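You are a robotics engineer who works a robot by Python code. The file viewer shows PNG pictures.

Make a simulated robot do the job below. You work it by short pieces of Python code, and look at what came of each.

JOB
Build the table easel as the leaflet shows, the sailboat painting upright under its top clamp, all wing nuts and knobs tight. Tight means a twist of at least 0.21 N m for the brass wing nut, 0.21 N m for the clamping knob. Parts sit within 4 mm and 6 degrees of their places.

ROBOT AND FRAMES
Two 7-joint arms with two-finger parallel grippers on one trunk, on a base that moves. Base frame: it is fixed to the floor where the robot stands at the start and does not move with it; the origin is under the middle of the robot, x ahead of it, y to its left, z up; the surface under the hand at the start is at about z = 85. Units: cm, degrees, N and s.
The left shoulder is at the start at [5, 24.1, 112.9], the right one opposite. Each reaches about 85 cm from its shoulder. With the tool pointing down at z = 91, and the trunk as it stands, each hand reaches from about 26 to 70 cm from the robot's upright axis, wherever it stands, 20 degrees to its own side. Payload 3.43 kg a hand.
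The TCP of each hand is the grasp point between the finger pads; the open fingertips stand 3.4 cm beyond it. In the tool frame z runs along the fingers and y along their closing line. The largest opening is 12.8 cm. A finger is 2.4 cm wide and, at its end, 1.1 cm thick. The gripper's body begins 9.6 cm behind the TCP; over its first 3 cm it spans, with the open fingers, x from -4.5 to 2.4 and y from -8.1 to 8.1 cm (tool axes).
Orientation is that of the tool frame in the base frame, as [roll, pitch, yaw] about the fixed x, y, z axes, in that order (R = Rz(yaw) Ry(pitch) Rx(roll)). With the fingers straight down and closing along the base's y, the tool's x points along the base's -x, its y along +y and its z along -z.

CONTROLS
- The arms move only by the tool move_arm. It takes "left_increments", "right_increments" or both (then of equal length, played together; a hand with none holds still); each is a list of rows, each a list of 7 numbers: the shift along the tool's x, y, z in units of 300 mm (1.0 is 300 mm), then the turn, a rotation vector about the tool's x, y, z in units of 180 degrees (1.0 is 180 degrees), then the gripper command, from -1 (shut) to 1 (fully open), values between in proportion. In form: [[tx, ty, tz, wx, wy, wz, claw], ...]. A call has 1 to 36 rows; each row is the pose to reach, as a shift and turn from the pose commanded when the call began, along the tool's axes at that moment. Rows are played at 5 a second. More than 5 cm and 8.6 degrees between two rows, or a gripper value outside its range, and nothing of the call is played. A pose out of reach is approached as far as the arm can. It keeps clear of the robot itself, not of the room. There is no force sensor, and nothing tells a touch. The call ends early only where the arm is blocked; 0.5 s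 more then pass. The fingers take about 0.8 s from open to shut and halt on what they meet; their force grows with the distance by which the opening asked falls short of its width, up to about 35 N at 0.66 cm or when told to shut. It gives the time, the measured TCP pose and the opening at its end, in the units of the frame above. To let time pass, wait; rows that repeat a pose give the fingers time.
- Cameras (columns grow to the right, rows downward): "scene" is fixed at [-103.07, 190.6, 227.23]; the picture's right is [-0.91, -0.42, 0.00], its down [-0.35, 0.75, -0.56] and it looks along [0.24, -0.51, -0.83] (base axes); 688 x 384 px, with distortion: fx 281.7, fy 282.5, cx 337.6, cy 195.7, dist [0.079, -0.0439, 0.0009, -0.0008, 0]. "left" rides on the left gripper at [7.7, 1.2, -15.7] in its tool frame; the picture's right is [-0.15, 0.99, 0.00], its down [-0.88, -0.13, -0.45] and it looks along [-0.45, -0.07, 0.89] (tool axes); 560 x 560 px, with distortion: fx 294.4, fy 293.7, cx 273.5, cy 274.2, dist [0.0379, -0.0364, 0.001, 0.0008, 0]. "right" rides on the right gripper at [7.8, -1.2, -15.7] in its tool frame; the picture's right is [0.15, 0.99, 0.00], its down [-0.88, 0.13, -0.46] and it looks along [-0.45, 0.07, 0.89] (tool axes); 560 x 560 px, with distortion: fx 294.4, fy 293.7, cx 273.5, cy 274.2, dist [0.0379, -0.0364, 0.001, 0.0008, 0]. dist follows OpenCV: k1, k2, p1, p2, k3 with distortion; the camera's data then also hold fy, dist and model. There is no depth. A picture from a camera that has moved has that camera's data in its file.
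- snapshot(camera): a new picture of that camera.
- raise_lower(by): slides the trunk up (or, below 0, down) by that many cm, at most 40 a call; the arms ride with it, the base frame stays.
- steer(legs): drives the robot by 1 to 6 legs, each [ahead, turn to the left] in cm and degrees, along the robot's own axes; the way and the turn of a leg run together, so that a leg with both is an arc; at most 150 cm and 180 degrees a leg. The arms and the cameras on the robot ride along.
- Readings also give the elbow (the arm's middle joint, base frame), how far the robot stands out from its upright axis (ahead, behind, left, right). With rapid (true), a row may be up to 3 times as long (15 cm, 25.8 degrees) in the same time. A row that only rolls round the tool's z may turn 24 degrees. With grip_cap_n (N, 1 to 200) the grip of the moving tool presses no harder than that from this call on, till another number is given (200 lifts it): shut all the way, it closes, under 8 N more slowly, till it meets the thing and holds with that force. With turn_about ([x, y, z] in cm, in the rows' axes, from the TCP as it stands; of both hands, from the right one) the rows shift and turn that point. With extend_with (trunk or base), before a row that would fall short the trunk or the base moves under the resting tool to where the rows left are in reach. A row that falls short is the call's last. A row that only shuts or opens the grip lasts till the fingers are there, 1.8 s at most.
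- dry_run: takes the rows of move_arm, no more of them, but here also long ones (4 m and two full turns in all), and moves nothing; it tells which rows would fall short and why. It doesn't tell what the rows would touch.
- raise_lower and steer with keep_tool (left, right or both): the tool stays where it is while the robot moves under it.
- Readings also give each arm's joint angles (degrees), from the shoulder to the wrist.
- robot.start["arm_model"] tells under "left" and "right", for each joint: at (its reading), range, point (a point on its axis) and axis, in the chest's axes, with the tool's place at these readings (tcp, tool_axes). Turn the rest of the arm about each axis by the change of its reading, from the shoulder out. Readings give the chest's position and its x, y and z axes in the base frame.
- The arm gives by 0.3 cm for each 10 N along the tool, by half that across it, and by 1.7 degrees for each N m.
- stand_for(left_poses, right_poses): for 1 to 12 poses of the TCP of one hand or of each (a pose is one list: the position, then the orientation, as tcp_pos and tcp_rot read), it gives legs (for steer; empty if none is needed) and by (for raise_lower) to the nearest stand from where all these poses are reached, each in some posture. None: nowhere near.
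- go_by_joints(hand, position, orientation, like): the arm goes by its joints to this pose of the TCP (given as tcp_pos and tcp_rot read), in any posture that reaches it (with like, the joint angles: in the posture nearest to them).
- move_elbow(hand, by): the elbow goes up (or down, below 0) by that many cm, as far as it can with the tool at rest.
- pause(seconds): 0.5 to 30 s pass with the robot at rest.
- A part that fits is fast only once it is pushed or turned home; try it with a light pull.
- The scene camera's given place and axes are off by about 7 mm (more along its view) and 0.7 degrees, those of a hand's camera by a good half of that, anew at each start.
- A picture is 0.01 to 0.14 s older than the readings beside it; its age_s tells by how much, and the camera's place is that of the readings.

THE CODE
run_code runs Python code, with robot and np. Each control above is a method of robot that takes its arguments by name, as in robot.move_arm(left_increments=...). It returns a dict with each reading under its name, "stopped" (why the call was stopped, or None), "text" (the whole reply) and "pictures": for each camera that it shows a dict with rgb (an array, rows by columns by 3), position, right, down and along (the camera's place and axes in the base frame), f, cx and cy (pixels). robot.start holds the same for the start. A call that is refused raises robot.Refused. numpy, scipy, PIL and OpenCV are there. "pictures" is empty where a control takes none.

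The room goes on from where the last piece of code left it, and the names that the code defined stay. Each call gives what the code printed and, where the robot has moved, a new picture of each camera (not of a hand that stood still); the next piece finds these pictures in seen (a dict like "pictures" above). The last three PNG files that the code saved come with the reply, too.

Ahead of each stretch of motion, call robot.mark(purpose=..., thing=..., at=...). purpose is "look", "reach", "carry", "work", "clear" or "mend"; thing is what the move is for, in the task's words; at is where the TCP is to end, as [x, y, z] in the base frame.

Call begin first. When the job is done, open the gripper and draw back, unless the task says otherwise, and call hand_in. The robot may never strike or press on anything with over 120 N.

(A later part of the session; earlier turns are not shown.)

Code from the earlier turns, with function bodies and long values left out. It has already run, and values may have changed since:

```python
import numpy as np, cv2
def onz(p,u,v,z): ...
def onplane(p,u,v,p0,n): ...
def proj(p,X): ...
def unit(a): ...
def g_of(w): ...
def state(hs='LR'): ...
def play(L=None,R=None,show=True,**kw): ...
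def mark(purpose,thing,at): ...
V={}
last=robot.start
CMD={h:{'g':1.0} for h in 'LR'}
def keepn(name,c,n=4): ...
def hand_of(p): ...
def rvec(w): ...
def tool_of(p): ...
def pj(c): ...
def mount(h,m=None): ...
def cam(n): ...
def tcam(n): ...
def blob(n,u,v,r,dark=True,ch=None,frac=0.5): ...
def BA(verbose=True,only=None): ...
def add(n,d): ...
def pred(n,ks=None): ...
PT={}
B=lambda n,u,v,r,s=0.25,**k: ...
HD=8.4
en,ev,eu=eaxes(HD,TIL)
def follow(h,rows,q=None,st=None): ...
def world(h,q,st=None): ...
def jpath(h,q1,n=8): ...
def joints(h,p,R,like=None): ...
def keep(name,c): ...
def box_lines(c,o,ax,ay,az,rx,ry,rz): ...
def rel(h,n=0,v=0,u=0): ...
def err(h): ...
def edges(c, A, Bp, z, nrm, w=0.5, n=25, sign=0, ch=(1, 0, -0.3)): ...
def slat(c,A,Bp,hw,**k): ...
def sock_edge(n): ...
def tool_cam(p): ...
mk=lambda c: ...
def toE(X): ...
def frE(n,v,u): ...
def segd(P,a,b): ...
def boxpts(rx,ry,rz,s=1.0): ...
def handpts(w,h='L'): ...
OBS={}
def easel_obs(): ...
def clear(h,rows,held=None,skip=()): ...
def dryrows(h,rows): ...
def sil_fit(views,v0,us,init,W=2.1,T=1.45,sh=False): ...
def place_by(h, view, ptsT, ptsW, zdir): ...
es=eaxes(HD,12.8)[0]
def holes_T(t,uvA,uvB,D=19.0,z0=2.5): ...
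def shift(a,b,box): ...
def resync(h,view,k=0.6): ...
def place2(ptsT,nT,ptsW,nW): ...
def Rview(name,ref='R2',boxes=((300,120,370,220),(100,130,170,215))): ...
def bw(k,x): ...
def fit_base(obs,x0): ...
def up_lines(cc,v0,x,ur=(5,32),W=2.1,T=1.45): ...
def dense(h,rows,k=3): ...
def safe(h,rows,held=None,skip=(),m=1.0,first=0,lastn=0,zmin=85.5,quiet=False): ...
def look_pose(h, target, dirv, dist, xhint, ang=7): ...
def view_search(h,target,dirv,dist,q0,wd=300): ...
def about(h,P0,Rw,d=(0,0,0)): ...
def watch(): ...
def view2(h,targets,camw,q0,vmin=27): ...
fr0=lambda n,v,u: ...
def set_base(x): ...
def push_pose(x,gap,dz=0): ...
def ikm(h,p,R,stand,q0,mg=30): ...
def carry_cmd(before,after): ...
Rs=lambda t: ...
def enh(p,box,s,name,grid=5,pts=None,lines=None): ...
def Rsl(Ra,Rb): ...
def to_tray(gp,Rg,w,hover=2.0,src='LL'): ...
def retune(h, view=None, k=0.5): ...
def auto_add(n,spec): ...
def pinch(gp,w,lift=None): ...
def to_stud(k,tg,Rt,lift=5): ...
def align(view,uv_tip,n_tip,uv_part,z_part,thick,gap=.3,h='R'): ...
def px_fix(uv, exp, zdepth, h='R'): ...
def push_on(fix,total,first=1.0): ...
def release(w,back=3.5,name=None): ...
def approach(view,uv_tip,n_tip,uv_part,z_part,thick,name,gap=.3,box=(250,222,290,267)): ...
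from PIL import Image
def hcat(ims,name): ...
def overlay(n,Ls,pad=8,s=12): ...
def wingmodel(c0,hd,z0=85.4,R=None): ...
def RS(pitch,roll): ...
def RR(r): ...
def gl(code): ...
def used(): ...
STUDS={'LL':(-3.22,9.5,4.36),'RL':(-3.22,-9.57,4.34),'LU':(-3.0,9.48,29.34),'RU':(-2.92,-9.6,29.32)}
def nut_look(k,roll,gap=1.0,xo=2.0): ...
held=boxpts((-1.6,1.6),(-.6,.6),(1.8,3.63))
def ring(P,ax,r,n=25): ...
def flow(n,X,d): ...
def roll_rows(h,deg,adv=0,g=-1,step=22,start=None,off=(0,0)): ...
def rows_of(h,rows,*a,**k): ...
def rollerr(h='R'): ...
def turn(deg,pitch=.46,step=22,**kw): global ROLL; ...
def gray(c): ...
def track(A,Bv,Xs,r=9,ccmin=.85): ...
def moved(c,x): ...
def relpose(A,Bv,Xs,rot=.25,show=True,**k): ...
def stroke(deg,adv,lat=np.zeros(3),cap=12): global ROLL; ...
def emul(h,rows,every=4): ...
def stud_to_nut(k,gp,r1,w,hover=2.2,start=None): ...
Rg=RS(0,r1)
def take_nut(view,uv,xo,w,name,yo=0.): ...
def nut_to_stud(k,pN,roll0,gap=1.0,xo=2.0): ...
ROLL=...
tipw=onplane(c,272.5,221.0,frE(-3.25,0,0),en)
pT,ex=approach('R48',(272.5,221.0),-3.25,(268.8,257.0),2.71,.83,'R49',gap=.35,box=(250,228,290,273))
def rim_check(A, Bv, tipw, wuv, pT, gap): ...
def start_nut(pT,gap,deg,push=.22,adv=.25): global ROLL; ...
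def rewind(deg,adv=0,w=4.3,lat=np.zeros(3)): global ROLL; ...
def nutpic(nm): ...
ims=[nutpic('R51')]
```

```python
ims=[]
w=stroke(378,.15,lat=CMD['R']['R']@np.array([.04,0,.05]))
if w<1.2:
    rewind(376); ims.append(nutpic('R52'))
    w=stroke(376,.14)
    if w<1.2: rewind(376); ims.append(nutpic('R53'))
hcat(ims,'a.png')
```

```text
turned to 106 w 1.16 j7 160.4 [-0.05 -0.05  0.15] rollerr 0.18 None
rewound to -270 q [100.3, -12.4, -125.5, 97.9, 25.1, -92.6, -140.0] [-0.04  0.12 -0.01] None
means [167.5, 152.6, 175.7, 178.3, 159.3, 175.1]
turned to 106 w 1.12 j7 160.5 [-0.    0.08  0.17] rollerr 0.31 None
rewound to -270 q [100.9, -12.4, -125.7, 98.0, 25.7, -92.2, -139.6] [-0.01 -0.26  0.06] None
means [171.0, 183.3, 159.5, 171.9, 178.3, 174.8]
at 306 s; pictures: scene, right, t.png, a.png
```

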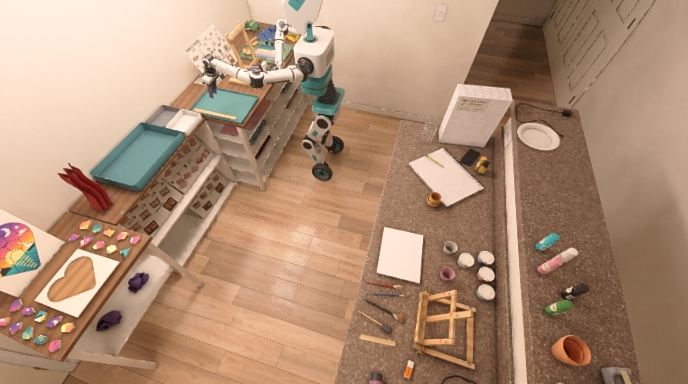

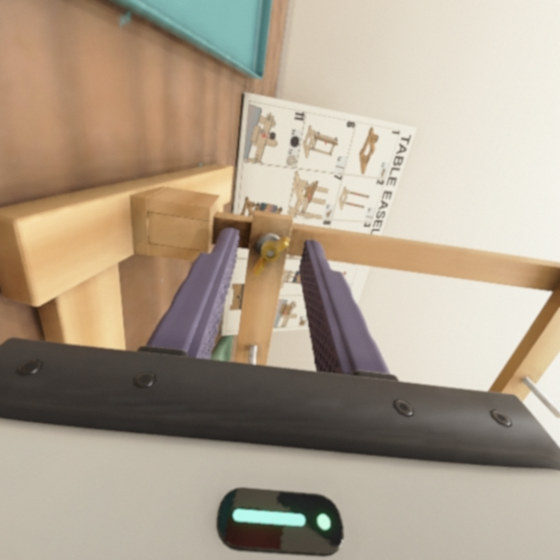

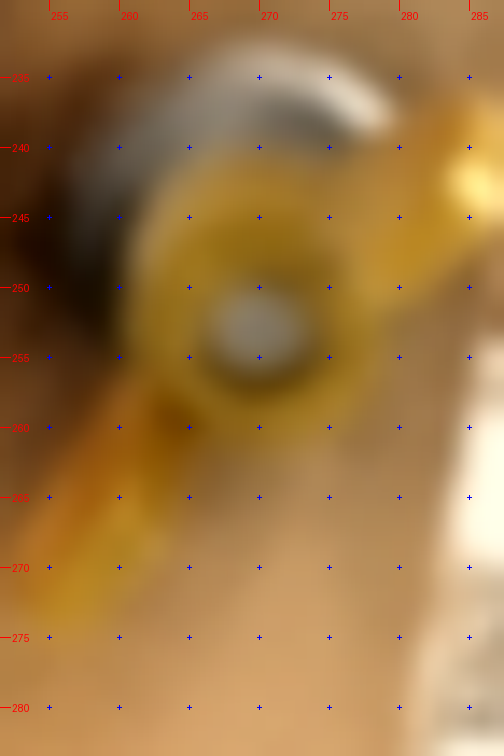

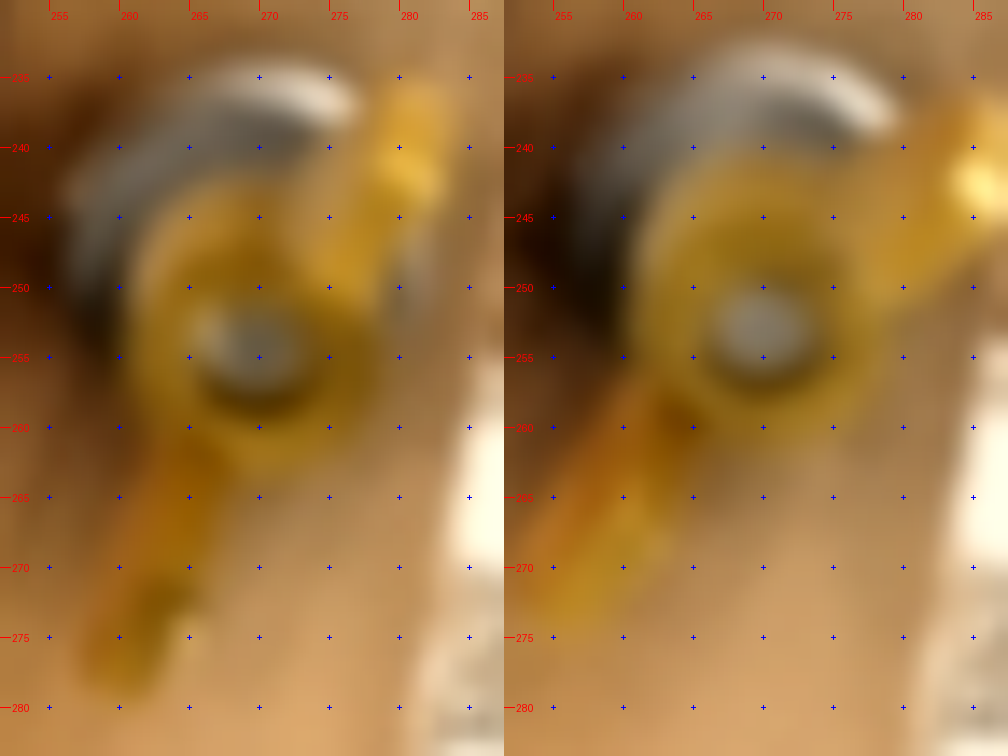

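```python
def stroke(deg,adv,lat=np.zeros(3),cap=12,pre=0):
    global ROLL
    p,R=CMD['R']['p'].copy(),CMD['R']['R'].copy(); rows=[]
    if pre: rows=roll_rows('R',pre,0,g=CMD['R']['g'],step=23.5); R=rows[-1][1]
    rows=rows+[(p+lat,R,-1)]+roll_rows('R',deg,adv,step=23.5,start=(p+lat,R))
    assert dryrows('R',rows)
    play(R=rows,show=False,grip_cap_n=cap); ROLL+=deg+pre
    print('turned to',ROLL,'w',last['right_gripper_width'],'j7',last['right_joint angles'][6],err('R')[0],'rollerr %.2f'%rollerr(),last['stopped'])
    return last['right_gripper_width']
w=stroke(350,.14,pre=23,lat=CMD['R']['R']@np.array([0,.04,0]))
if w<1.2: rewind(360); hcat([nutpic('R54')],'a.png')
```

```text
turned to 103 w 1.15 j7 157.7 [-0.01 -0.12  0.04] rollerr 0.04 None
rewound to -257 q [97.2, -10.4, -122.9, 97.5, 21.8, -93.8, -130.3] [-0.07  0.03  0.03] None
means [182.9, 172.0, 167.9, 172.7, 172.2, 161.4]
at 318 s; pictures: scene, right, t.png, a.png
```

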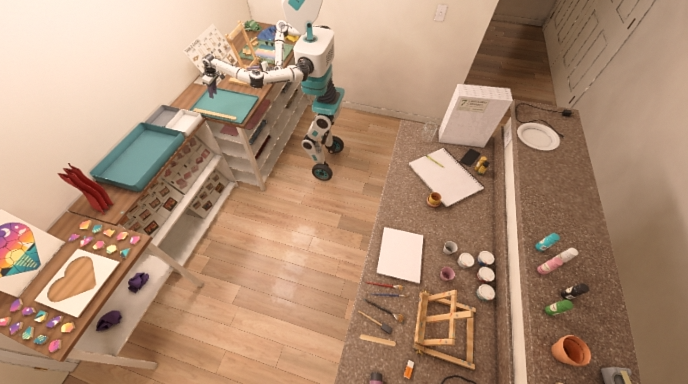

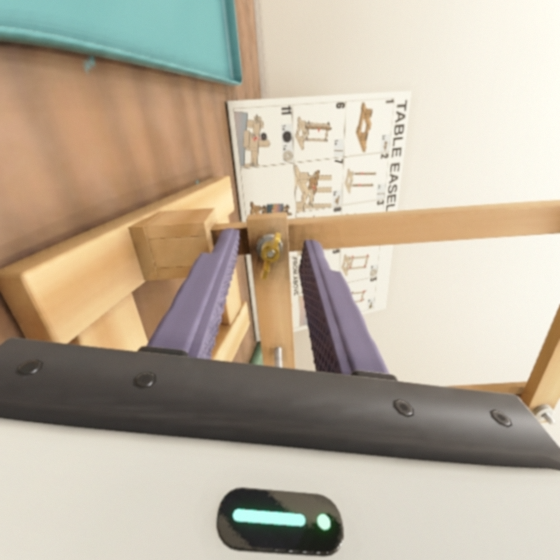

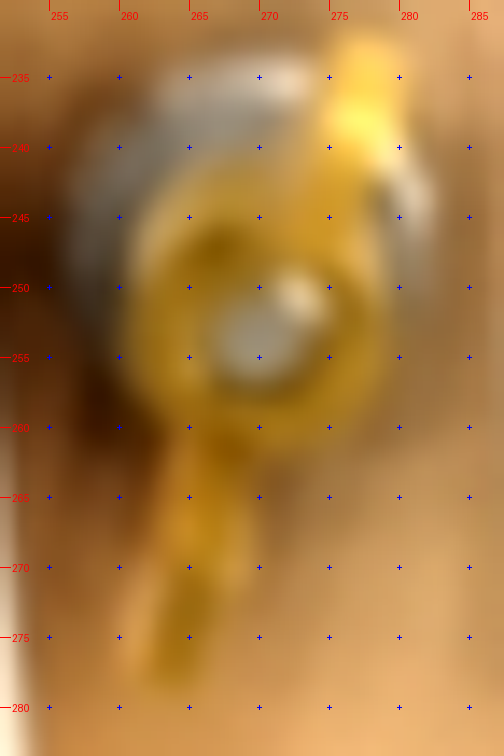

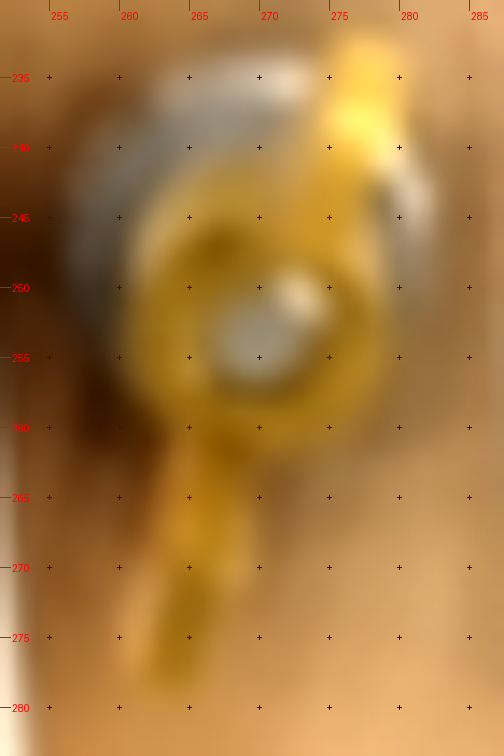

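```python
def seat(w,top_roll):
    while w<1.22 and ROLL<top_roll-8:
        near=w>1.165 or rollerr()<-.2
        w=turn(min(20 if near else 46,top_roll-ROLL),pitch=.14,step=23.5)
    return w
w=stroke(140,.06,cap=10,lat=CMD['R']['R']@np.array([0,.03,0]))
w=seat(w,104)
keepn('R55','right',5); V['R55']['loaded']=True
enh(V['R55'],(250,225,290,285),12,'a.png')
```

```text
turned to -117 w 1.16 j7 -28.5 [-0.11  0.06 -0.03] rollerr 0.30 None
roll -71 w 1.20 rollerr -0.08 j7 6 err [-0.03 -0.11  0.03] None
roll -51 w 1.20 rollerr -0.20 j7 22 err [-0.04 -0.11  0.03] None
roll -31 w 1.20 rollerr -0.02 j7 37 err [-0.04 -0.11  0.03] None
roll -11 w 1.20 rollerr 0.00 j7 54 err [-0.03 -0.13  0.04] None
roll 9 w 1.16 rollerr 0.21 j7 70 err [-0.03 -0.13  0.05] None
roll 55 w 1.15 rollerr 0.30 j7 109 err [-0.04 -0.17  0.04] None
roll 101 w 1.16 rollerr 0.27 j7 155 err [-0.07 -0.05  0.07] None
means [181.1, 174.3, 181.4, 164.1, 163.9]
at 328 s; pictures: scene, right, a.png
```

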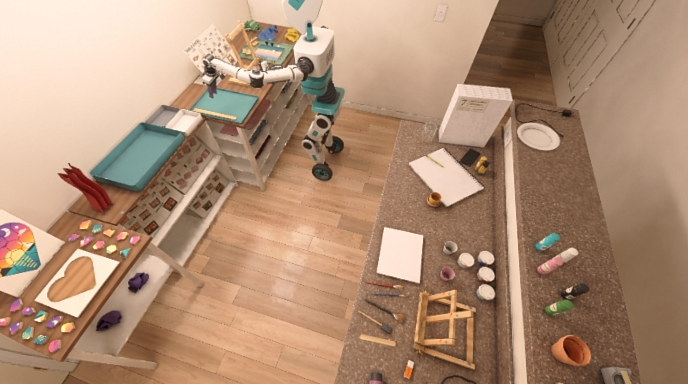

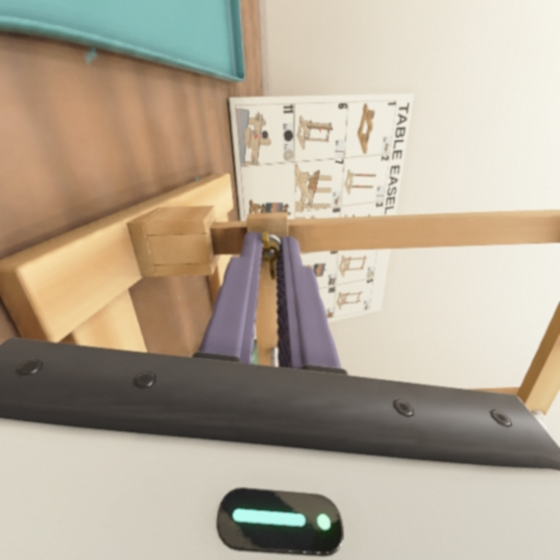

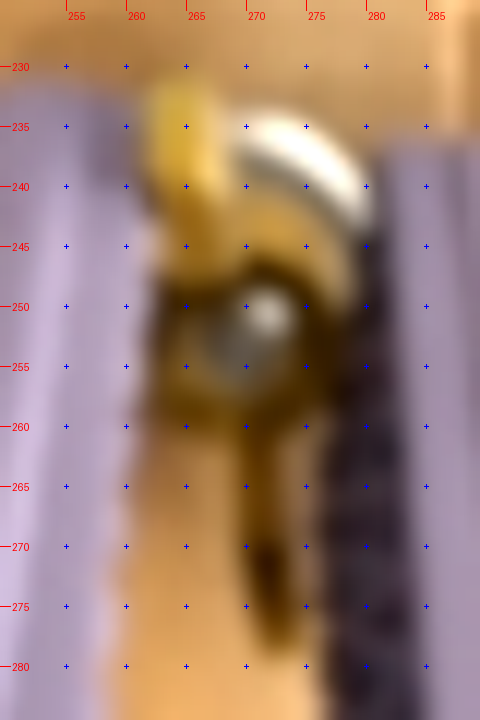

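```python
rewind(188); im=nutpic('R56')
w=stroke(46,.02,cap=10)
def seat(w,top_roll):
    while w<1.25 and ROLL<top_roll-8:
        near=w>1.21 or rollerr()<-.2
        w=turn(min(20 if near else 46,top_roll-ROLL),pitch=.14,step=23.5)
    return w
w=seat(w,104)
keepn('R57','right',5); V['R57']['loaded']=True
enh(V['R57'],(250,225,290,285),12,'t.png'); hcat([im,'t.png'],'a.png')
```

```text
rewound to -87 q [66.5, 0.6, -94.8, 97.3, -10.8, -96.6, 6.2] [ 0.05 -0.12  0.02] None
means [153.5, 156.0, 160.4, 166.8, 145.7, 160.6]
turned to -41 w 1.14 j7 40.3 [ 0.04 -0.07  0.02] rollerr -0.60 None
roll -21 w 1.25 rollerr -0.70 j7 56 err [ 0.02 -0.09 -0.01] None
means [154.4, 148.9, 154.1, 152.2, 157.4]
at 335 s; pictures: scene, right, t.png, a.png
```

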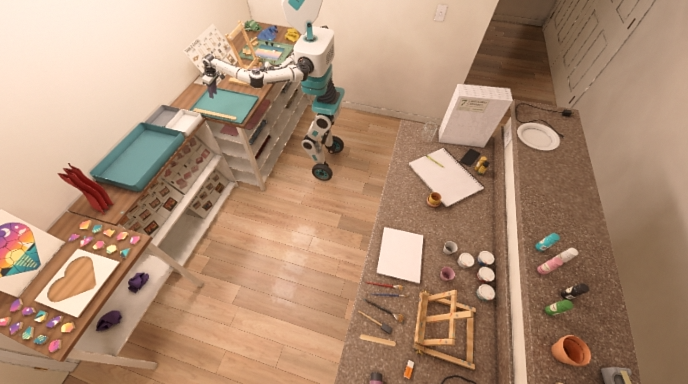

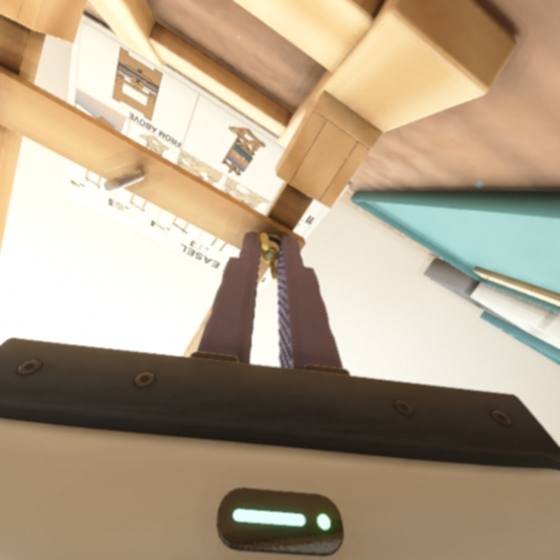

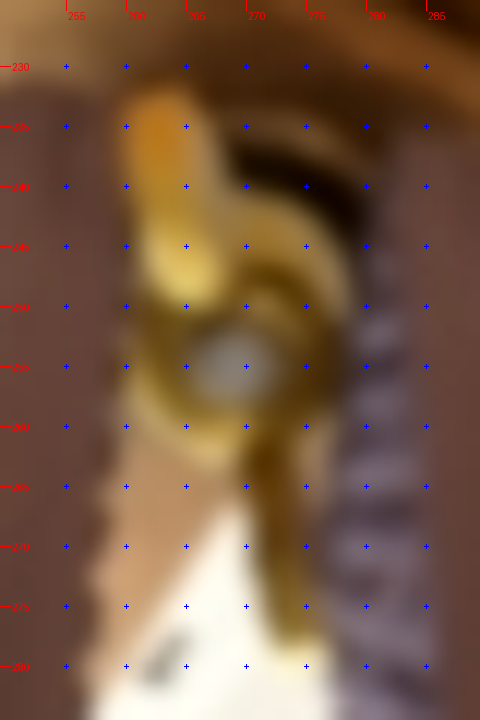

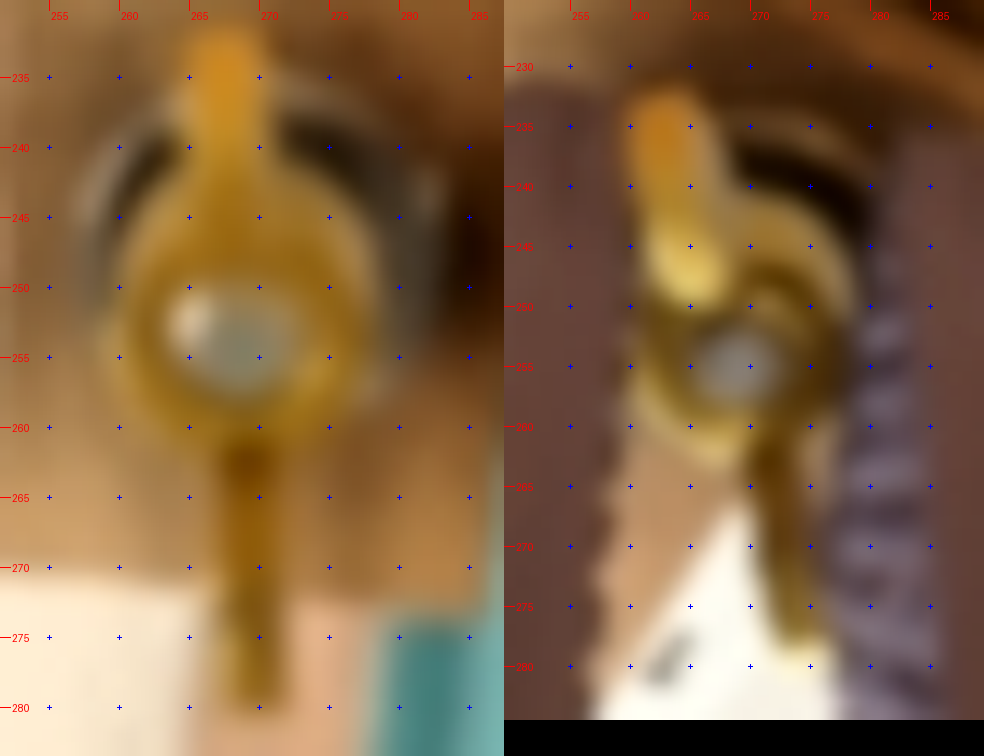

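```python
w=turn(12,pitch=.14,grip_cap_n=13)
keepn('R58','right',3); V['R58']['loaded']=True
enh(V['R58'],(250,225,290,285),10,'a.png')
OBS['nLL']=(frE(-3.6,9.5,4.34),frE(-3,9.5,4.34),1.7)
for yaw in (28,208):
    r1=HD-yaw; gp=np.array([46.05,1.99,89.0])
    rows=stud_to_nut('LL',gp,r1,2.3); print(yaw,len(rows),safe('R',rows,first=3)); emul('R',rows,6)
```

```text
roll -9 w 1.40 rollerr -1.14 j7 64 err [ 0.03 -0.11  0.02] None
means [169.2, 163.6, 163.6]
clearance 3.2 at stlC row 3 of 19, lowest 87.8 OK
28 19 True
[40.2 35.7 98. ] [ 46.  -1. -78. 100. -31. -92.  65.] 0.0 elbow [20.  3. 96.]
[ 37.2  18.2 101.4] [  43.   28.  -67.  137.  -15. -101.   54.] 0.0 elbow [ 19. -12.  97.]
[42.4  4.7 99.6] [  53.   41.  -36.  118.   52. -108.   30.] 0.0 elbow [ 20. -19. 104.]
[46.   2.  91.2] [  60.   35.  -46.   82.   61. -110.   13.] 0.0 elbow [ 23. -15. 105.]
clearance 3.5 at nLL row 3 of 30, lowest 87.8 OK
208 30 True
[40.1 35.6 98. ] [ 46.  -1. -78. 100. -31. -92.  65.] 0.0 elbow [20.  3. 96.]
[ 36.9  22.8 101.4] [  56.   22.  -83.  131.  -15. -105.   27.] 0.0 elbow [ 24.  -9. 101.]
[ 38.2  12.8 101.2] [ 71.  49. -81. 142.  21. -90. -11.] 0.0 elbow [ 21. -22. 111.]
[ 40.8   5.9 100.3] [ 84.  61. -79. 129.  60. -78. -70.] 0.0 elbow [ 18. -26. 116.]
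[45.   2.7 98.4] [  89.   50.  -81.   96.   86.  -89. -132.] 0.0 elbow [ 22. -22. 117.]
[46.   2.  91.2] [  84.   43.  -86.   82.   86.  -90. -161.] 0.0 elbow [ 24. -19. 115.]
at 336 s; pictures: scene, right, a.png
```

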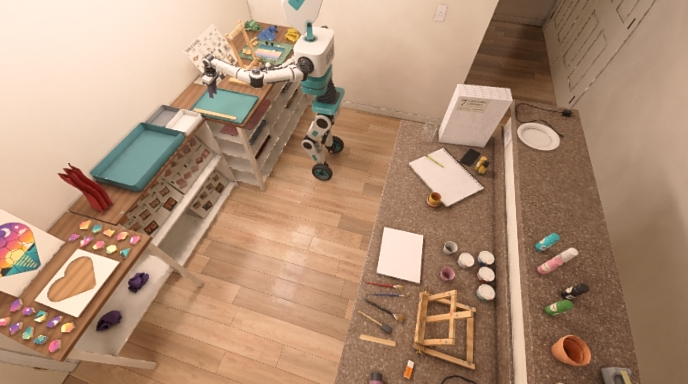

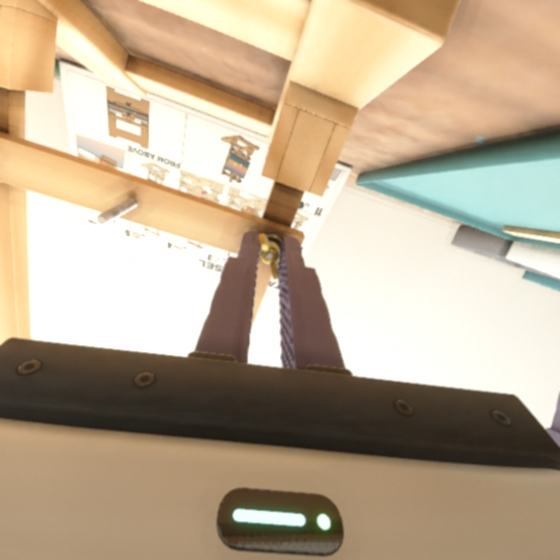

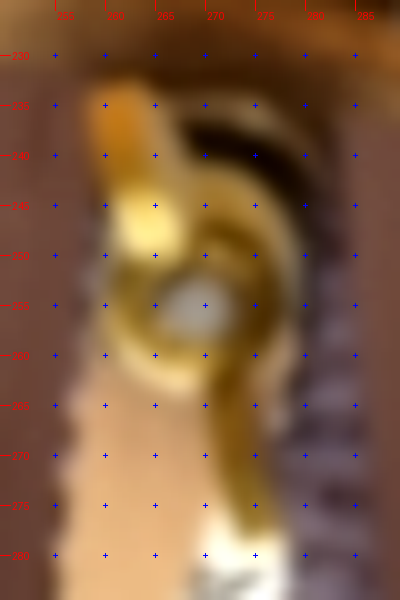

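```python
def leave_to_nut(k,N,yaw,xo,yo,w,what,nxt,name,hd):
    global ROLL,Rg,gp
    r1=HD-yaw; Rg=RS(0,r1); gp=np.array([N[0],N[1],89.0])+Rg[:,0]*xo+Rg[:,1]*yo
    p1,R1=CMD['R']['p'].copy(),CMD['R']['R'].copy()
    rows=stud_to_nut(k,gp,r1,2.4); rows=[(p,R,g if i<8 else g_of(w)) for i,(p,R,g) in enumerate(rows)]
    assert safe('R',rows,first=3)
    mark('clear',what,p1-es*3); play(R=[(p1,R1,g_of(2.4))],show=False,grip_cap_n=200)
    mark('reach',nxt,gp); play(R=rows,show=False); ROLL=r1; state('R')
    keepn(name,'right',4); enh(V[name],(225,205,315,290),9,'t.png')
    hcat([overlay(name,wingmodel(N[:2],hd),s=8,pad=25),'t.png'],'a.png')
leave_to_nut('LL',PT['N1'],207,-.2,.1,1.85,'second wing nut','third wing nut','R59',39)
```

```text
clearance 3.5 at nLL row 3 of 30, lowest 87.8 OK
R pos [45.89  1.7  91.39] rot [-180.    -0.2   27.3] w 1.92 | meas-cmd [-0.04 -0.11  0.19] [ 0.09 -0.18  0.3 ] 
   q [85.2, 43.5, -87.0, 82.9, 86.6, -89.1, -159.9] elbow [24.17, -18.99, 115.1]
t 343.2 stopped None base [-10.61, 20.54, 8.1] chest [-10.63, 20.66, 117.22]
means [182.3, 187.9, 176.2, 186.2]
at 343 s; pictures: scene, right, t.png, a.png
```

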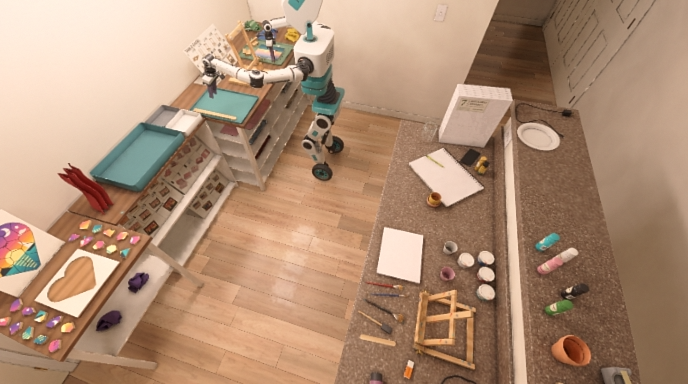

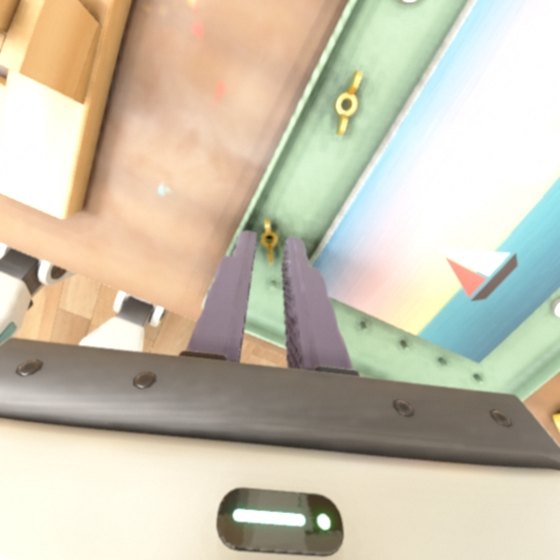

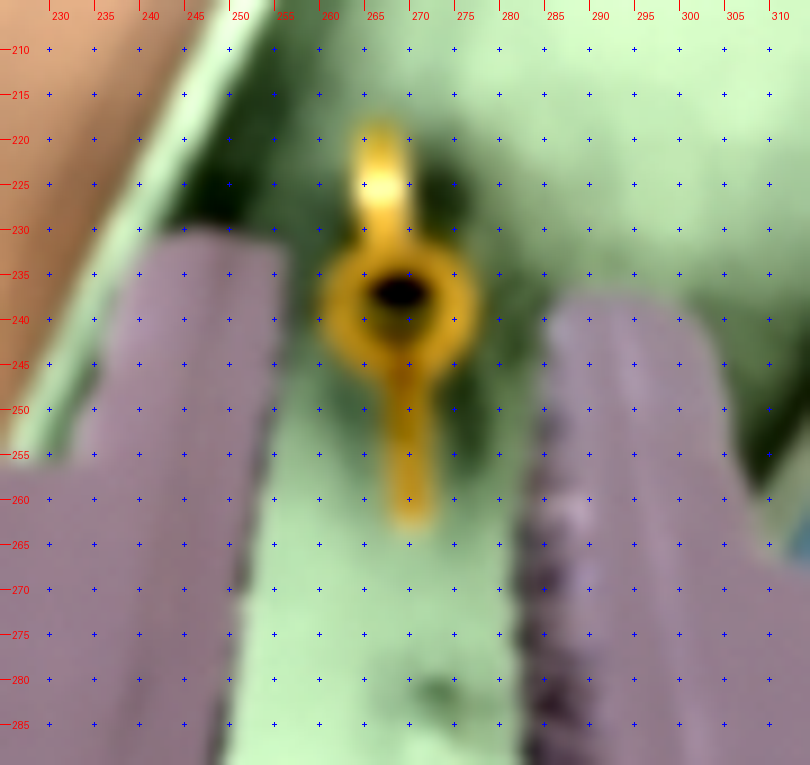

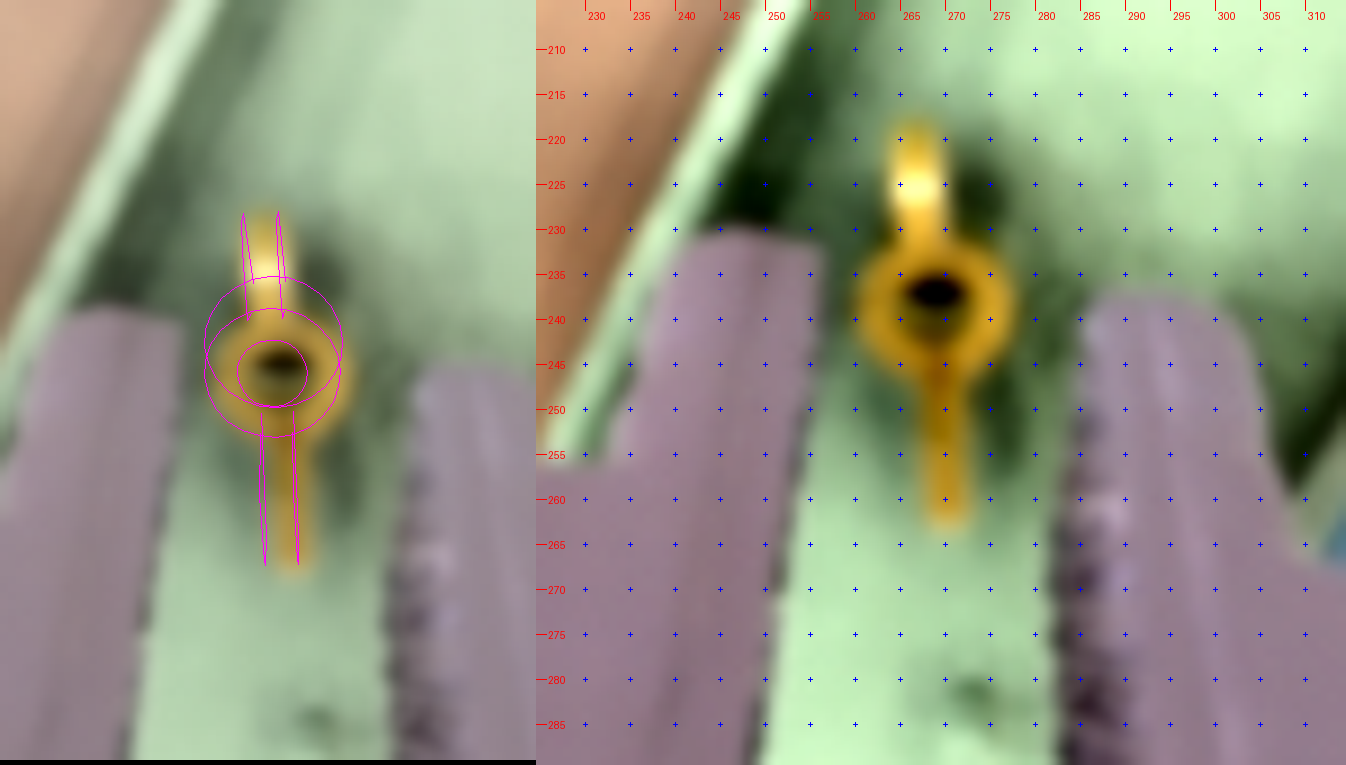

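```python
def room(view,uvh,a,b,xo,yo,w,sx,sy):
    c=cam(view); Rg=CMD['R']['R']; hp=onz(c,*uvh,86.23); A=onz(c,*a,86.55); Bq=onz(c,*b,86.55); nn=unit(np.cross(A-Bq,[0,0,1])); nn*=np.sign(nn@(hp-A))
    corner=hp+Rg[:,0]*(xo+sx*1.2)+Rg[:,1]*(yo+sy*(w/2+1.1)); print('rim to hole %.2f to corner %.2f'%(nn@(hp-A),nn@(corner-A))); return nn@(corner-A)
if room('R59',(268.9,238.9),(254.3,207),(243,229),-.25,.12,1.88,1,-1)>.08:
    take_nut('R59',(268.9,238.9),-.25,1.85,'R60',yo=.12)
    hcat(['a.png',overlay('R59',wingmodel(PT['N2'][:2],23),s=8)],'b.png')
```

```text
rim to hole 2.01 to corner -0.12
at 343 s; pictures: none, as the robot has not moved
```

```python
import matplotlib; matplotlib.use('Agg'); import matplotlib.pyplot as plt
from scipy.ndimage import map_coordinates
def profile(n,P0,d,z,s0,s1,along,L):
    c=cam(n); g=c['rgb'].astype(float).mean(2); s=np.arange(s0,s1,.02); acc=[]
    for t in np.linspace(*L,15):
        X=np.array([[P0[0]+d[0]*a+along[0]*t,P0[1]+d[1]*a+along[1]*t,z] for a in s]); uv=proj(c,X); acc.append(map_coordinates(g,[uv[:,1],uv[:,0]],order=3))
    return s,np.mean(acc,0),(c['position'][:2]-P0[:2])@d[:2]/(c['position'][2]-z)
dW=np.array([-np.sin(np.radians(8.8)),np.cos(np.radians(8.8)),0]); aW=np.array([dW[1],-dW[0],0])
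plt.figure(figsize=(12,6))
for n in ['R59','R24','R25','R4','R30']:
    s,v,k=profile(n,PT['N1'],dW,86.55,.8,3.6,aW,(1.6,2.6) if n!='R24' and n!='R25' else (-1.5,-.3)); plt.plot(s,v,label='%s slope %.2f'%(n,k))
plt.legend(); plt.grid(); plt.savefig('a.png',dpi=80)
```

```text
Traceback (most recent call last):
  File "code149", line 1, in <module>
    import matplotlib; matplotlib.use('Agg'); import matplotlib.pyplot as plt
    ^^^^^^^^^^^^^^^^^
ModuleNotFoundError: No module named 'matplotlib'
at 343 s; pictures: none, as the robot has not moved
```

```python
from scipy.ndimage import map_coordinates
def profile(n,P0,d,z,s0,s1,along,L,ds=.1):
    c=cam(n); g=c['rgb'].astype(float).mean(2); s=np.arange(s0,s1,ds); acc=[]
    for t in np.linspace(*L,15):
        X=np.array([[P0[0]+d[0]*a+along[0]*t,P0[1]+d[1]*a+along[1]*t,z] for a in s]); uv=proj(c,X); acc.append(map_coordinates(g,[uv[:,1],uv[:,0]],order=3))
    return s,np.mean(acc,0),(c['position'][:2]-P0[:2])@d[:2]/(c['position'][2]-z)
dW=np.array([-np.sin(np.radians(8.8)),np.cos(np.radians(8.8)),0]); aW=np.array([dW[1],-dW[0],0])
for n in ['R59','R24','R25','R4','R30','R2d']:
    s,v,k=profile(n,PT['N1'],dW,86.55,1.4,3.1,aW,(1.8,2.6) if n not in('R24','R25') else (-1.5,-.3)); print('%4s %5.2f'%(n,k),' '.join('%4d'%a for a in v))
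print('          ',' '.join('%4.1f'%a for a in s))
```

```text
R59  0.15  124  112  110  107  112  156  207  221  200  156  142  149  152  156  166  172  175
 R24 -0.37   98   87   82   82   86   92  100  113  143  186  206  189  169  167  171  174  176
 R25 -0.41   91   80   74   75   82   90   99  110  132  174  209  207  182  173  177  179  181
  R4 -0.51   73   77   84   95  105  115  124  130  135  140  141  145  150  151  151  151  153
 R30 -0.67  102  103  106  112  120  128  135  143  159  193  222  221  205  200  201  203  204
 R2d -0.22  145  132  120  114  115  119  128  144  171  199  209  194  173  163  163  166  169
            1.4  1.5  1.6  1.7  1.8  1.9  2.0  2.1  2.2  2.3  2.4  2.5  2.6  2.7  2.8  2.9  3.0
at 343 s; pictures: none, as the robot has not moved
```

```python
p1,R1=CMD['R']['p'].copy(),CMD['R']['R'].copy()
play(R=[(p1,R1,g_of(1.6))],show=False); print(last['right_gripper_width'])
take_nut('R59',(268.9,238.9),-.55,1.6,'R60',yo=.06)
hcat(['a.png',overlay('R59',wingmodel(PT['N2'][:2],23),s=8)],'b.png')
```

```text
1.62
retune [-0.01 -0.09  0.07] [ 0.09 -0.13  0.31]
hole [46.07  1.87 86.23] off [-0.   -0.04  0.04]
(array([ 0.  ,  0.01, -0.16]), array([-0.  , -0.15,  0.21]))
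R pos [45.58  1.62 88.8 ] rot [-180.    -0.2   27.3] w 1.1 | meas-cmd [-0.03  0.01 -0.17] [ 0.07 -0.14  0.21] 
   q [82.7, 43.7, -87.6, 83.1, 85.0, -86.6, -159.7] elbow [24.01, -18.94, 114.2]
t 345.6 stopped None base [-10.61, 20.54, 8.1] chest [-10.64, 20.65, 117.22]
means [186.1, 175.4, 171.1, 178.9, 182.3]
at 346 s; pictures: scene, right, a.png, b.png
```

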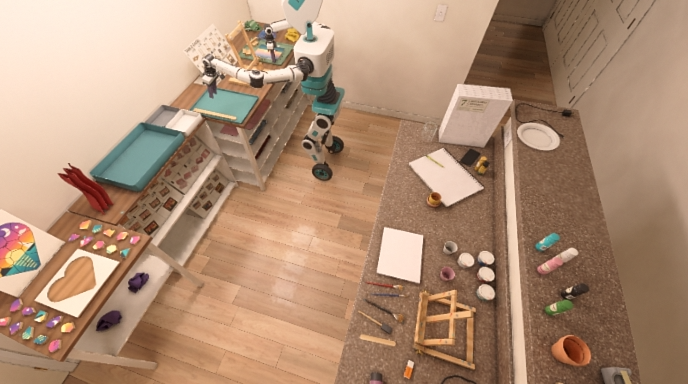

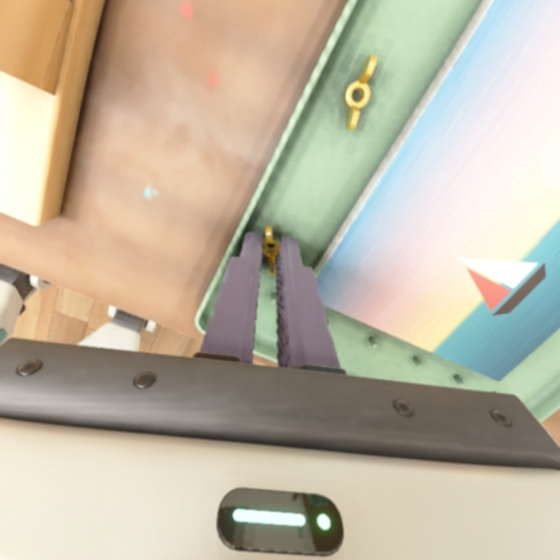

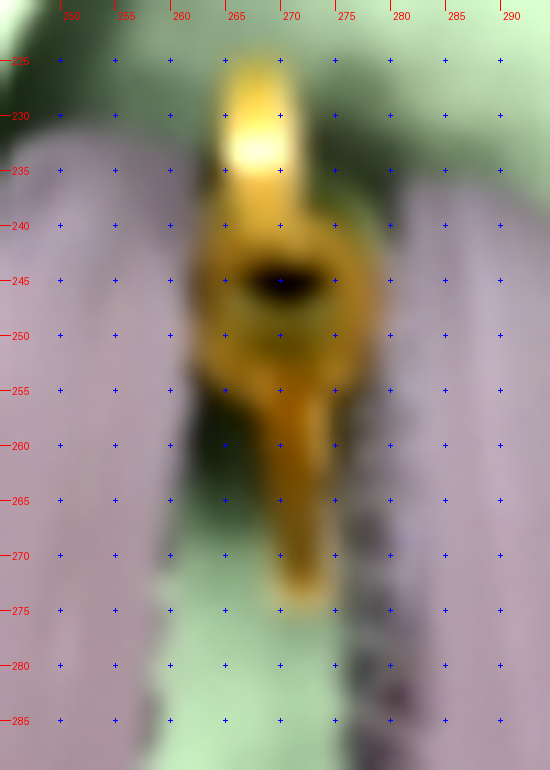

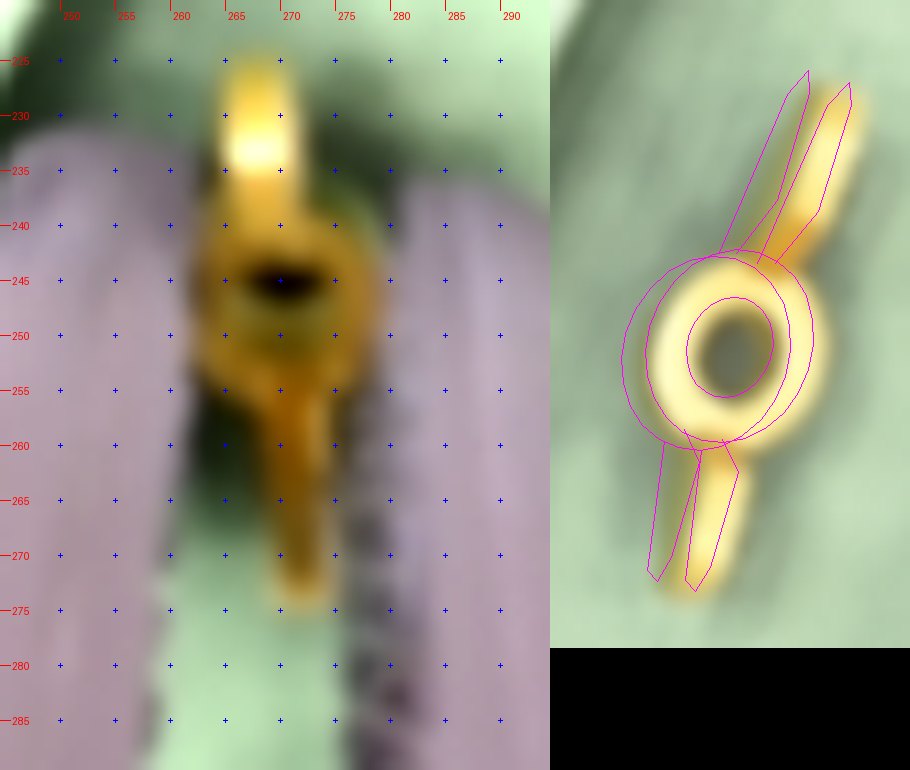

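```python
c=cam('R60'); print(onz(c,*blob('R60',357.5,95,4),86.23),PT['N2'],c['tp'])
zt=c['tp'][2]-86.23; pN=onz(tcam('R60'),270.2,247.6,zt)+[0,0,.83]; print(pN)
for k in ['LU','RU']:
    roll0=-255
    rows,tg,Rt=nut_to_stud(k,pN,roll0); print(len(rows),safe('R',rows,held=held+[pN[0],0,0],first=2,lastn=3),safe('R',rows,held=held+[pN[0],0,0],first=2,m=.3))
    pe=frE(*STUDS[k])-Rt@pN
    emul('R',rows+roll_rows('R',360,0,start=(pe,Rt)),4)
```

```text
[55.59  3.29 86.23] [55.66  3.18 86.21] [45.62  1.62 88.87]
[0.49 0.01 3.47]
clearance 3.2 at stuC row 16 of 20, lowest 91.0 OK
clearance 1.4 at stuL row 19 of 20, lowest 91.0 OK
20 True True
[45.6  1.6 90.7] [  84.   44.  -87.   84.   86.  -89. -160.] 0.0 elbow [ 24. -19. 115.]
[ 43.8   3.3 101.1] [  93.   52.  -83.  108.   78.  -89. -157.] 0.0 elbow [ 21. -23. 119.]
[ 42.    7.5 109.9] [ 100.   54.  -81.  128.   62.  -88. -157.] 0.0 elbow [ 20. -24. 121.]
[ 41.9  17.1 116.8] [ 105.   37.  -88.  132.   37.  -94. -156.] 0.0 elbow [ 25. -16. 124.]
[ 41.6  29.4 121.5] [ 110.   12.  -89.  114.   34.  -99. -158.] 0.0 elbow [ 27.  -3. 128.]
[ 46.3  36.1 122.1] [ 105.    2.  -87.   93.   28.  -92. -146.] 0.0 elbow [ 27.   3. 125.]
[ 46.3  36.1 122.1] [ 85.  -3. -67.  93.   6. -99. -82.] 0.0 elbow [ 28.   5. 115.]
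[ 46.3  36.1 122.1] [ 67. -15. -48.  93. -17. -96. -19.] 0.0 elbow [ 24.  11. 107.]
[ 46.3  36.1 122.1] [ 58. -23. -40.  93. -29. -92.  55.] 0.0 elbow [ 20.  14. 104.]
[ 46.3  36.1 122.1] [ 58. -23. -40.  93. -29. -92. 139.] 0.0 elbow [ 20.  14. 104.]
clearance 6.1 at cbu row 13 of 17, lowest 90.7 OK
clearance 1.3 at stuR row 16 of 17, lowest 90.7 OK
17 True True
[45.6  1.6 90.6] [  84.   44.  -87.   84.   86.  -89. -160.] 0.0 elbow [ 24. -19. 115.]
[ 44.2   2.2 100.7] [  93.   53.  -83.  105.   80.  -90. -159.] 0.0 elbow [ 21. -23. 119.]
[ 42.7   3.8 109.7] [ 100.   61.  -79.  124.   69.  -85. -165.] 0.0 elbow [ 18. -26. 120.]
[ 43.9  10.3 117.2] [ 104.   51.  -82.  131.   47.  -86. -168.] 0.0 elbow [ 21. -22. 123.]
[ 48.6  15.2 121.8] [ 105.   42.  -87.  122.   31.  -82. -172.] 0.0 elbow [ 24. -18. 124.]
[ 49.4  17.3 122.1] [  85.   33.  -64.  118.   21.  -90. -103.] 0.0 elbow [ 27. -14. 116.]
[ 49.4  17.3 122.1] [ 65.  19. -41. 118.   6. -96. -41.] 0.0 elbow [ 26.  -7. 106.]
[ 49.4  17.3 122.1] [ 50.  -6. -20. 118. -13. -94.  14.] 0.0 elbow [22.  5. 99.]
[ 49.4  17.3 122.1] [ 45. -23. -10. 118. -24. -88.  81.] 0.0 elbow [17. 13. 99.]
[ 49.4  17.3 122.1] [ 45. -23. -10. 118. -24. -88. 102.] 0.0 elbow [17. 13. 99.]
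at 346 s; pictures: scene
```

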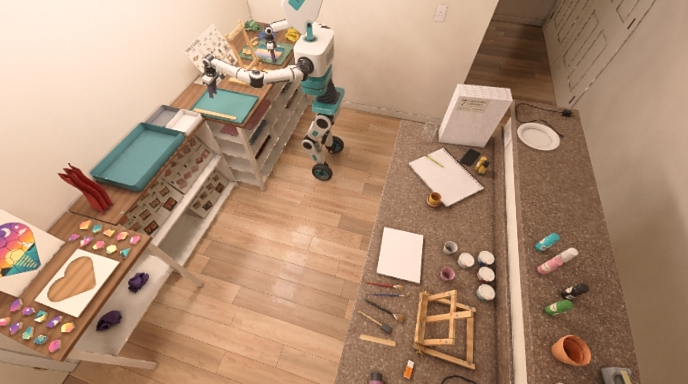

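```python
def carry_nut(k,pN,roll0,what,name):
    global ROLL
    rows,tg,Rt=nut_to_stud(k,pN,roll0); hh=held+[pN[0],0,0]
    assert safe('R',rows,held=hh,first=2,lastn=3) and safe('R',rows,held=hh,first=2,m=.3)
    mark('carry',what,tg)
    play(R=rows,show=False); ROLL=roll0; print(err('R'),last['right_gripper_width'],last['right_joint angles'])
    keepn(name,'right',5); V[name]['loaded']=True
    c=cam(name); enh(V[name],(245,185,295,285),9,'a.png',pts=proj(c,[frE(*STUDS[k])])); print(proj(c,[frE(*STUDS[k])]))
carry_nut('LU',pN,-245,'third wing nut to the upper left stud','R61')
```

```text
clearance 3.2 at stuC row 16 of 20, lowest 90.9 OK
clearance 1.4 at stuL row 19 of 20, lowest 90.9 OK
(array([0.09, 0.15, 0.09]), array([-0.02,  0.21, -0.  ])) 1.1 [109.3, 4.6, -91.6, 98.4, 32.1, -91.6, -151.9]
means [198.3, 204.7, 194.7, 183.2, 191.4]
[[274.13 212.68]]
at 350 s; pictures: scene, right, a.png
```

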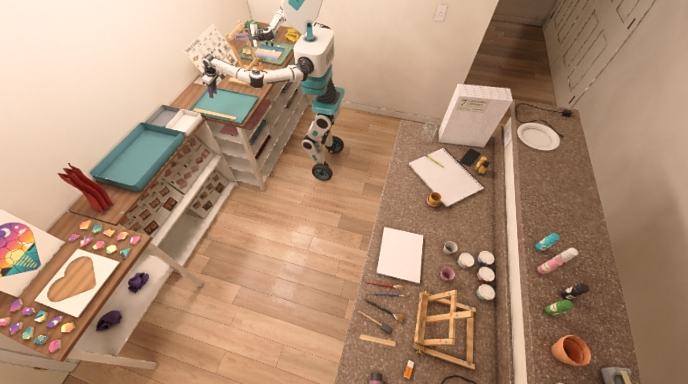

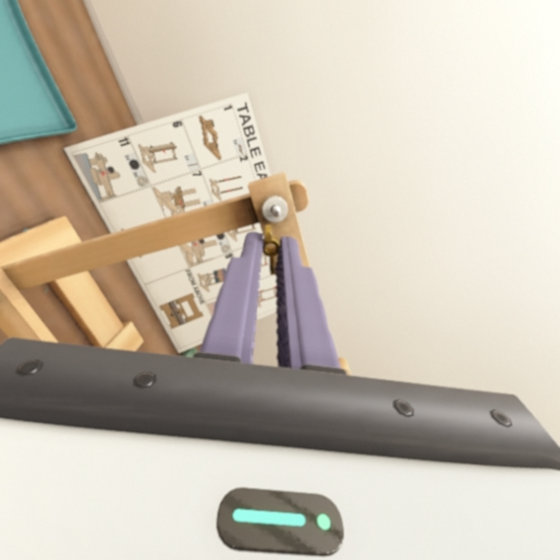

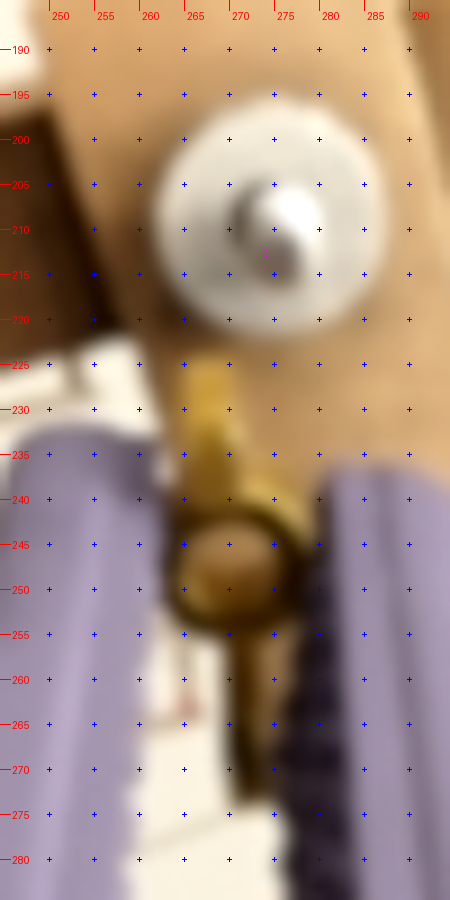

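```python
c=cam('R61'); tipw=onplane(c,275.6,213.6,frE(-3.0,0,0),en)
pT,ex=approach('R61',(275.6,213.6),-3.0,(270.3,247.7),2.64,.83,'R62',gap=.35,box=(250,220,290,265))
rim_check('R61','R62',tipw,(274.7,209.3),pT,.35)
```

```text
tip [-3.    9.39 29.42] part [0.49 0.01 3.47] move [0.52 1.62 0.83] | expect tip at [270.44 241.28]
(array([0.22, 0.23, 0.04]), array([ 0.  ,  0.03, -0.19]))
means [194.7, 188.4, 197.6, 189.8, 196.9]
at 351 s; pictures: scene, right, a.png
```

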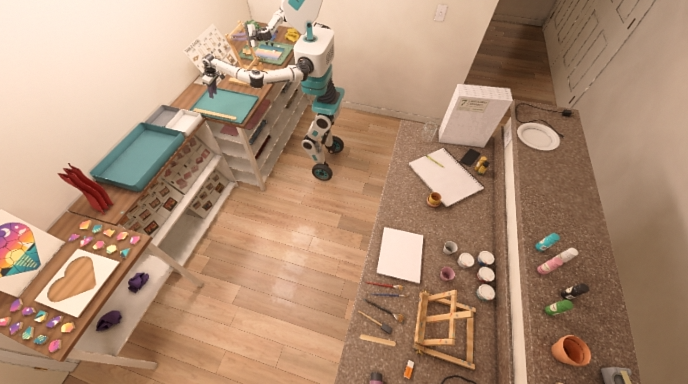

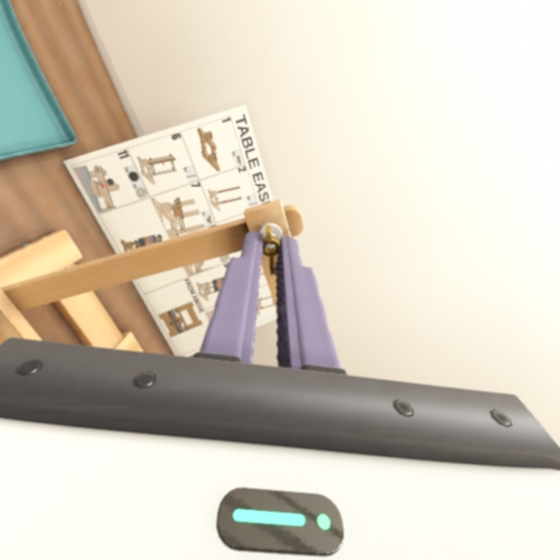

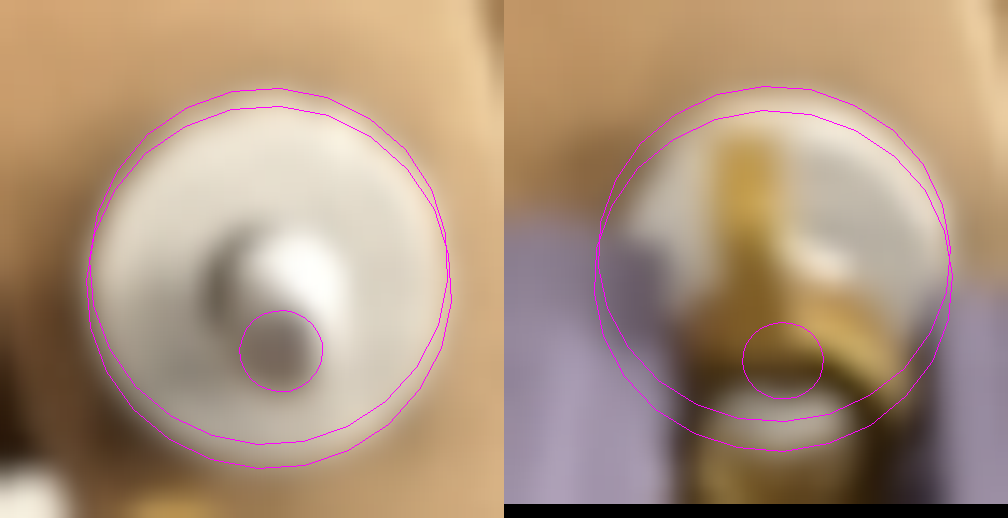

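```python
def start_nut(pT,gap,deg,push=.22,adv=.25,fix=np.zeros(3)):
    global ROLL
    p1,R1=CMD['R']['p']+fix,CMD['R']['R'].copy(); pe=p1+es*(gap+push)
    rows=[(p1+es*(gap+push)*s,R1,-1) for s in (.3,.7,1)]+roll_rows('R',deg,adv,step=23.5,start=(pe,R1),off=pT[:2])
    assert dryrows('R',rows)
    play(R=rows,show=False); ROLL+=deg; print('turned to',ROLL,'w',last['right_gripper_width'],last['right_joint angles'],err('R')[0],last['stopped'])
mark('work','third wing nut: screw it onto the upper left stud',CMD['R']['p']+es*1.4)
start_nut(pT,.35,352,fix=px_fix(ex+[.3,.4],ex,3.8))
keepn('R63','right',5); V['R63']['loaded']=True
enh(V['R63'],(250,220,290,280),14,'a.png')
```

```text
Traceback (most recent call last):
  File "code155", line 8, in <module>
    start_nut(pT,.35,352,fix=px_fix(ex+[.3,.4],ex,3.8))
    ~~~~~~~~~^^^^^^^^^^^^^^^^^^^^^^^^^^^^^^^^^^^^^^^^^^
  File "code155", line 6, in start_nut
    play(R=rows,show=False); ROLL+=deg; print('turned to',ROLL,'w',last['right_gripper_width'],last['right_joint angles'],err('R')[0],last['stopped'])
    ~~~~^^^^^^^^^^^^^^^^^^^
Refused: row 5 steps farther than a row can; nothing moved
at 351 s; pictures: scene
```

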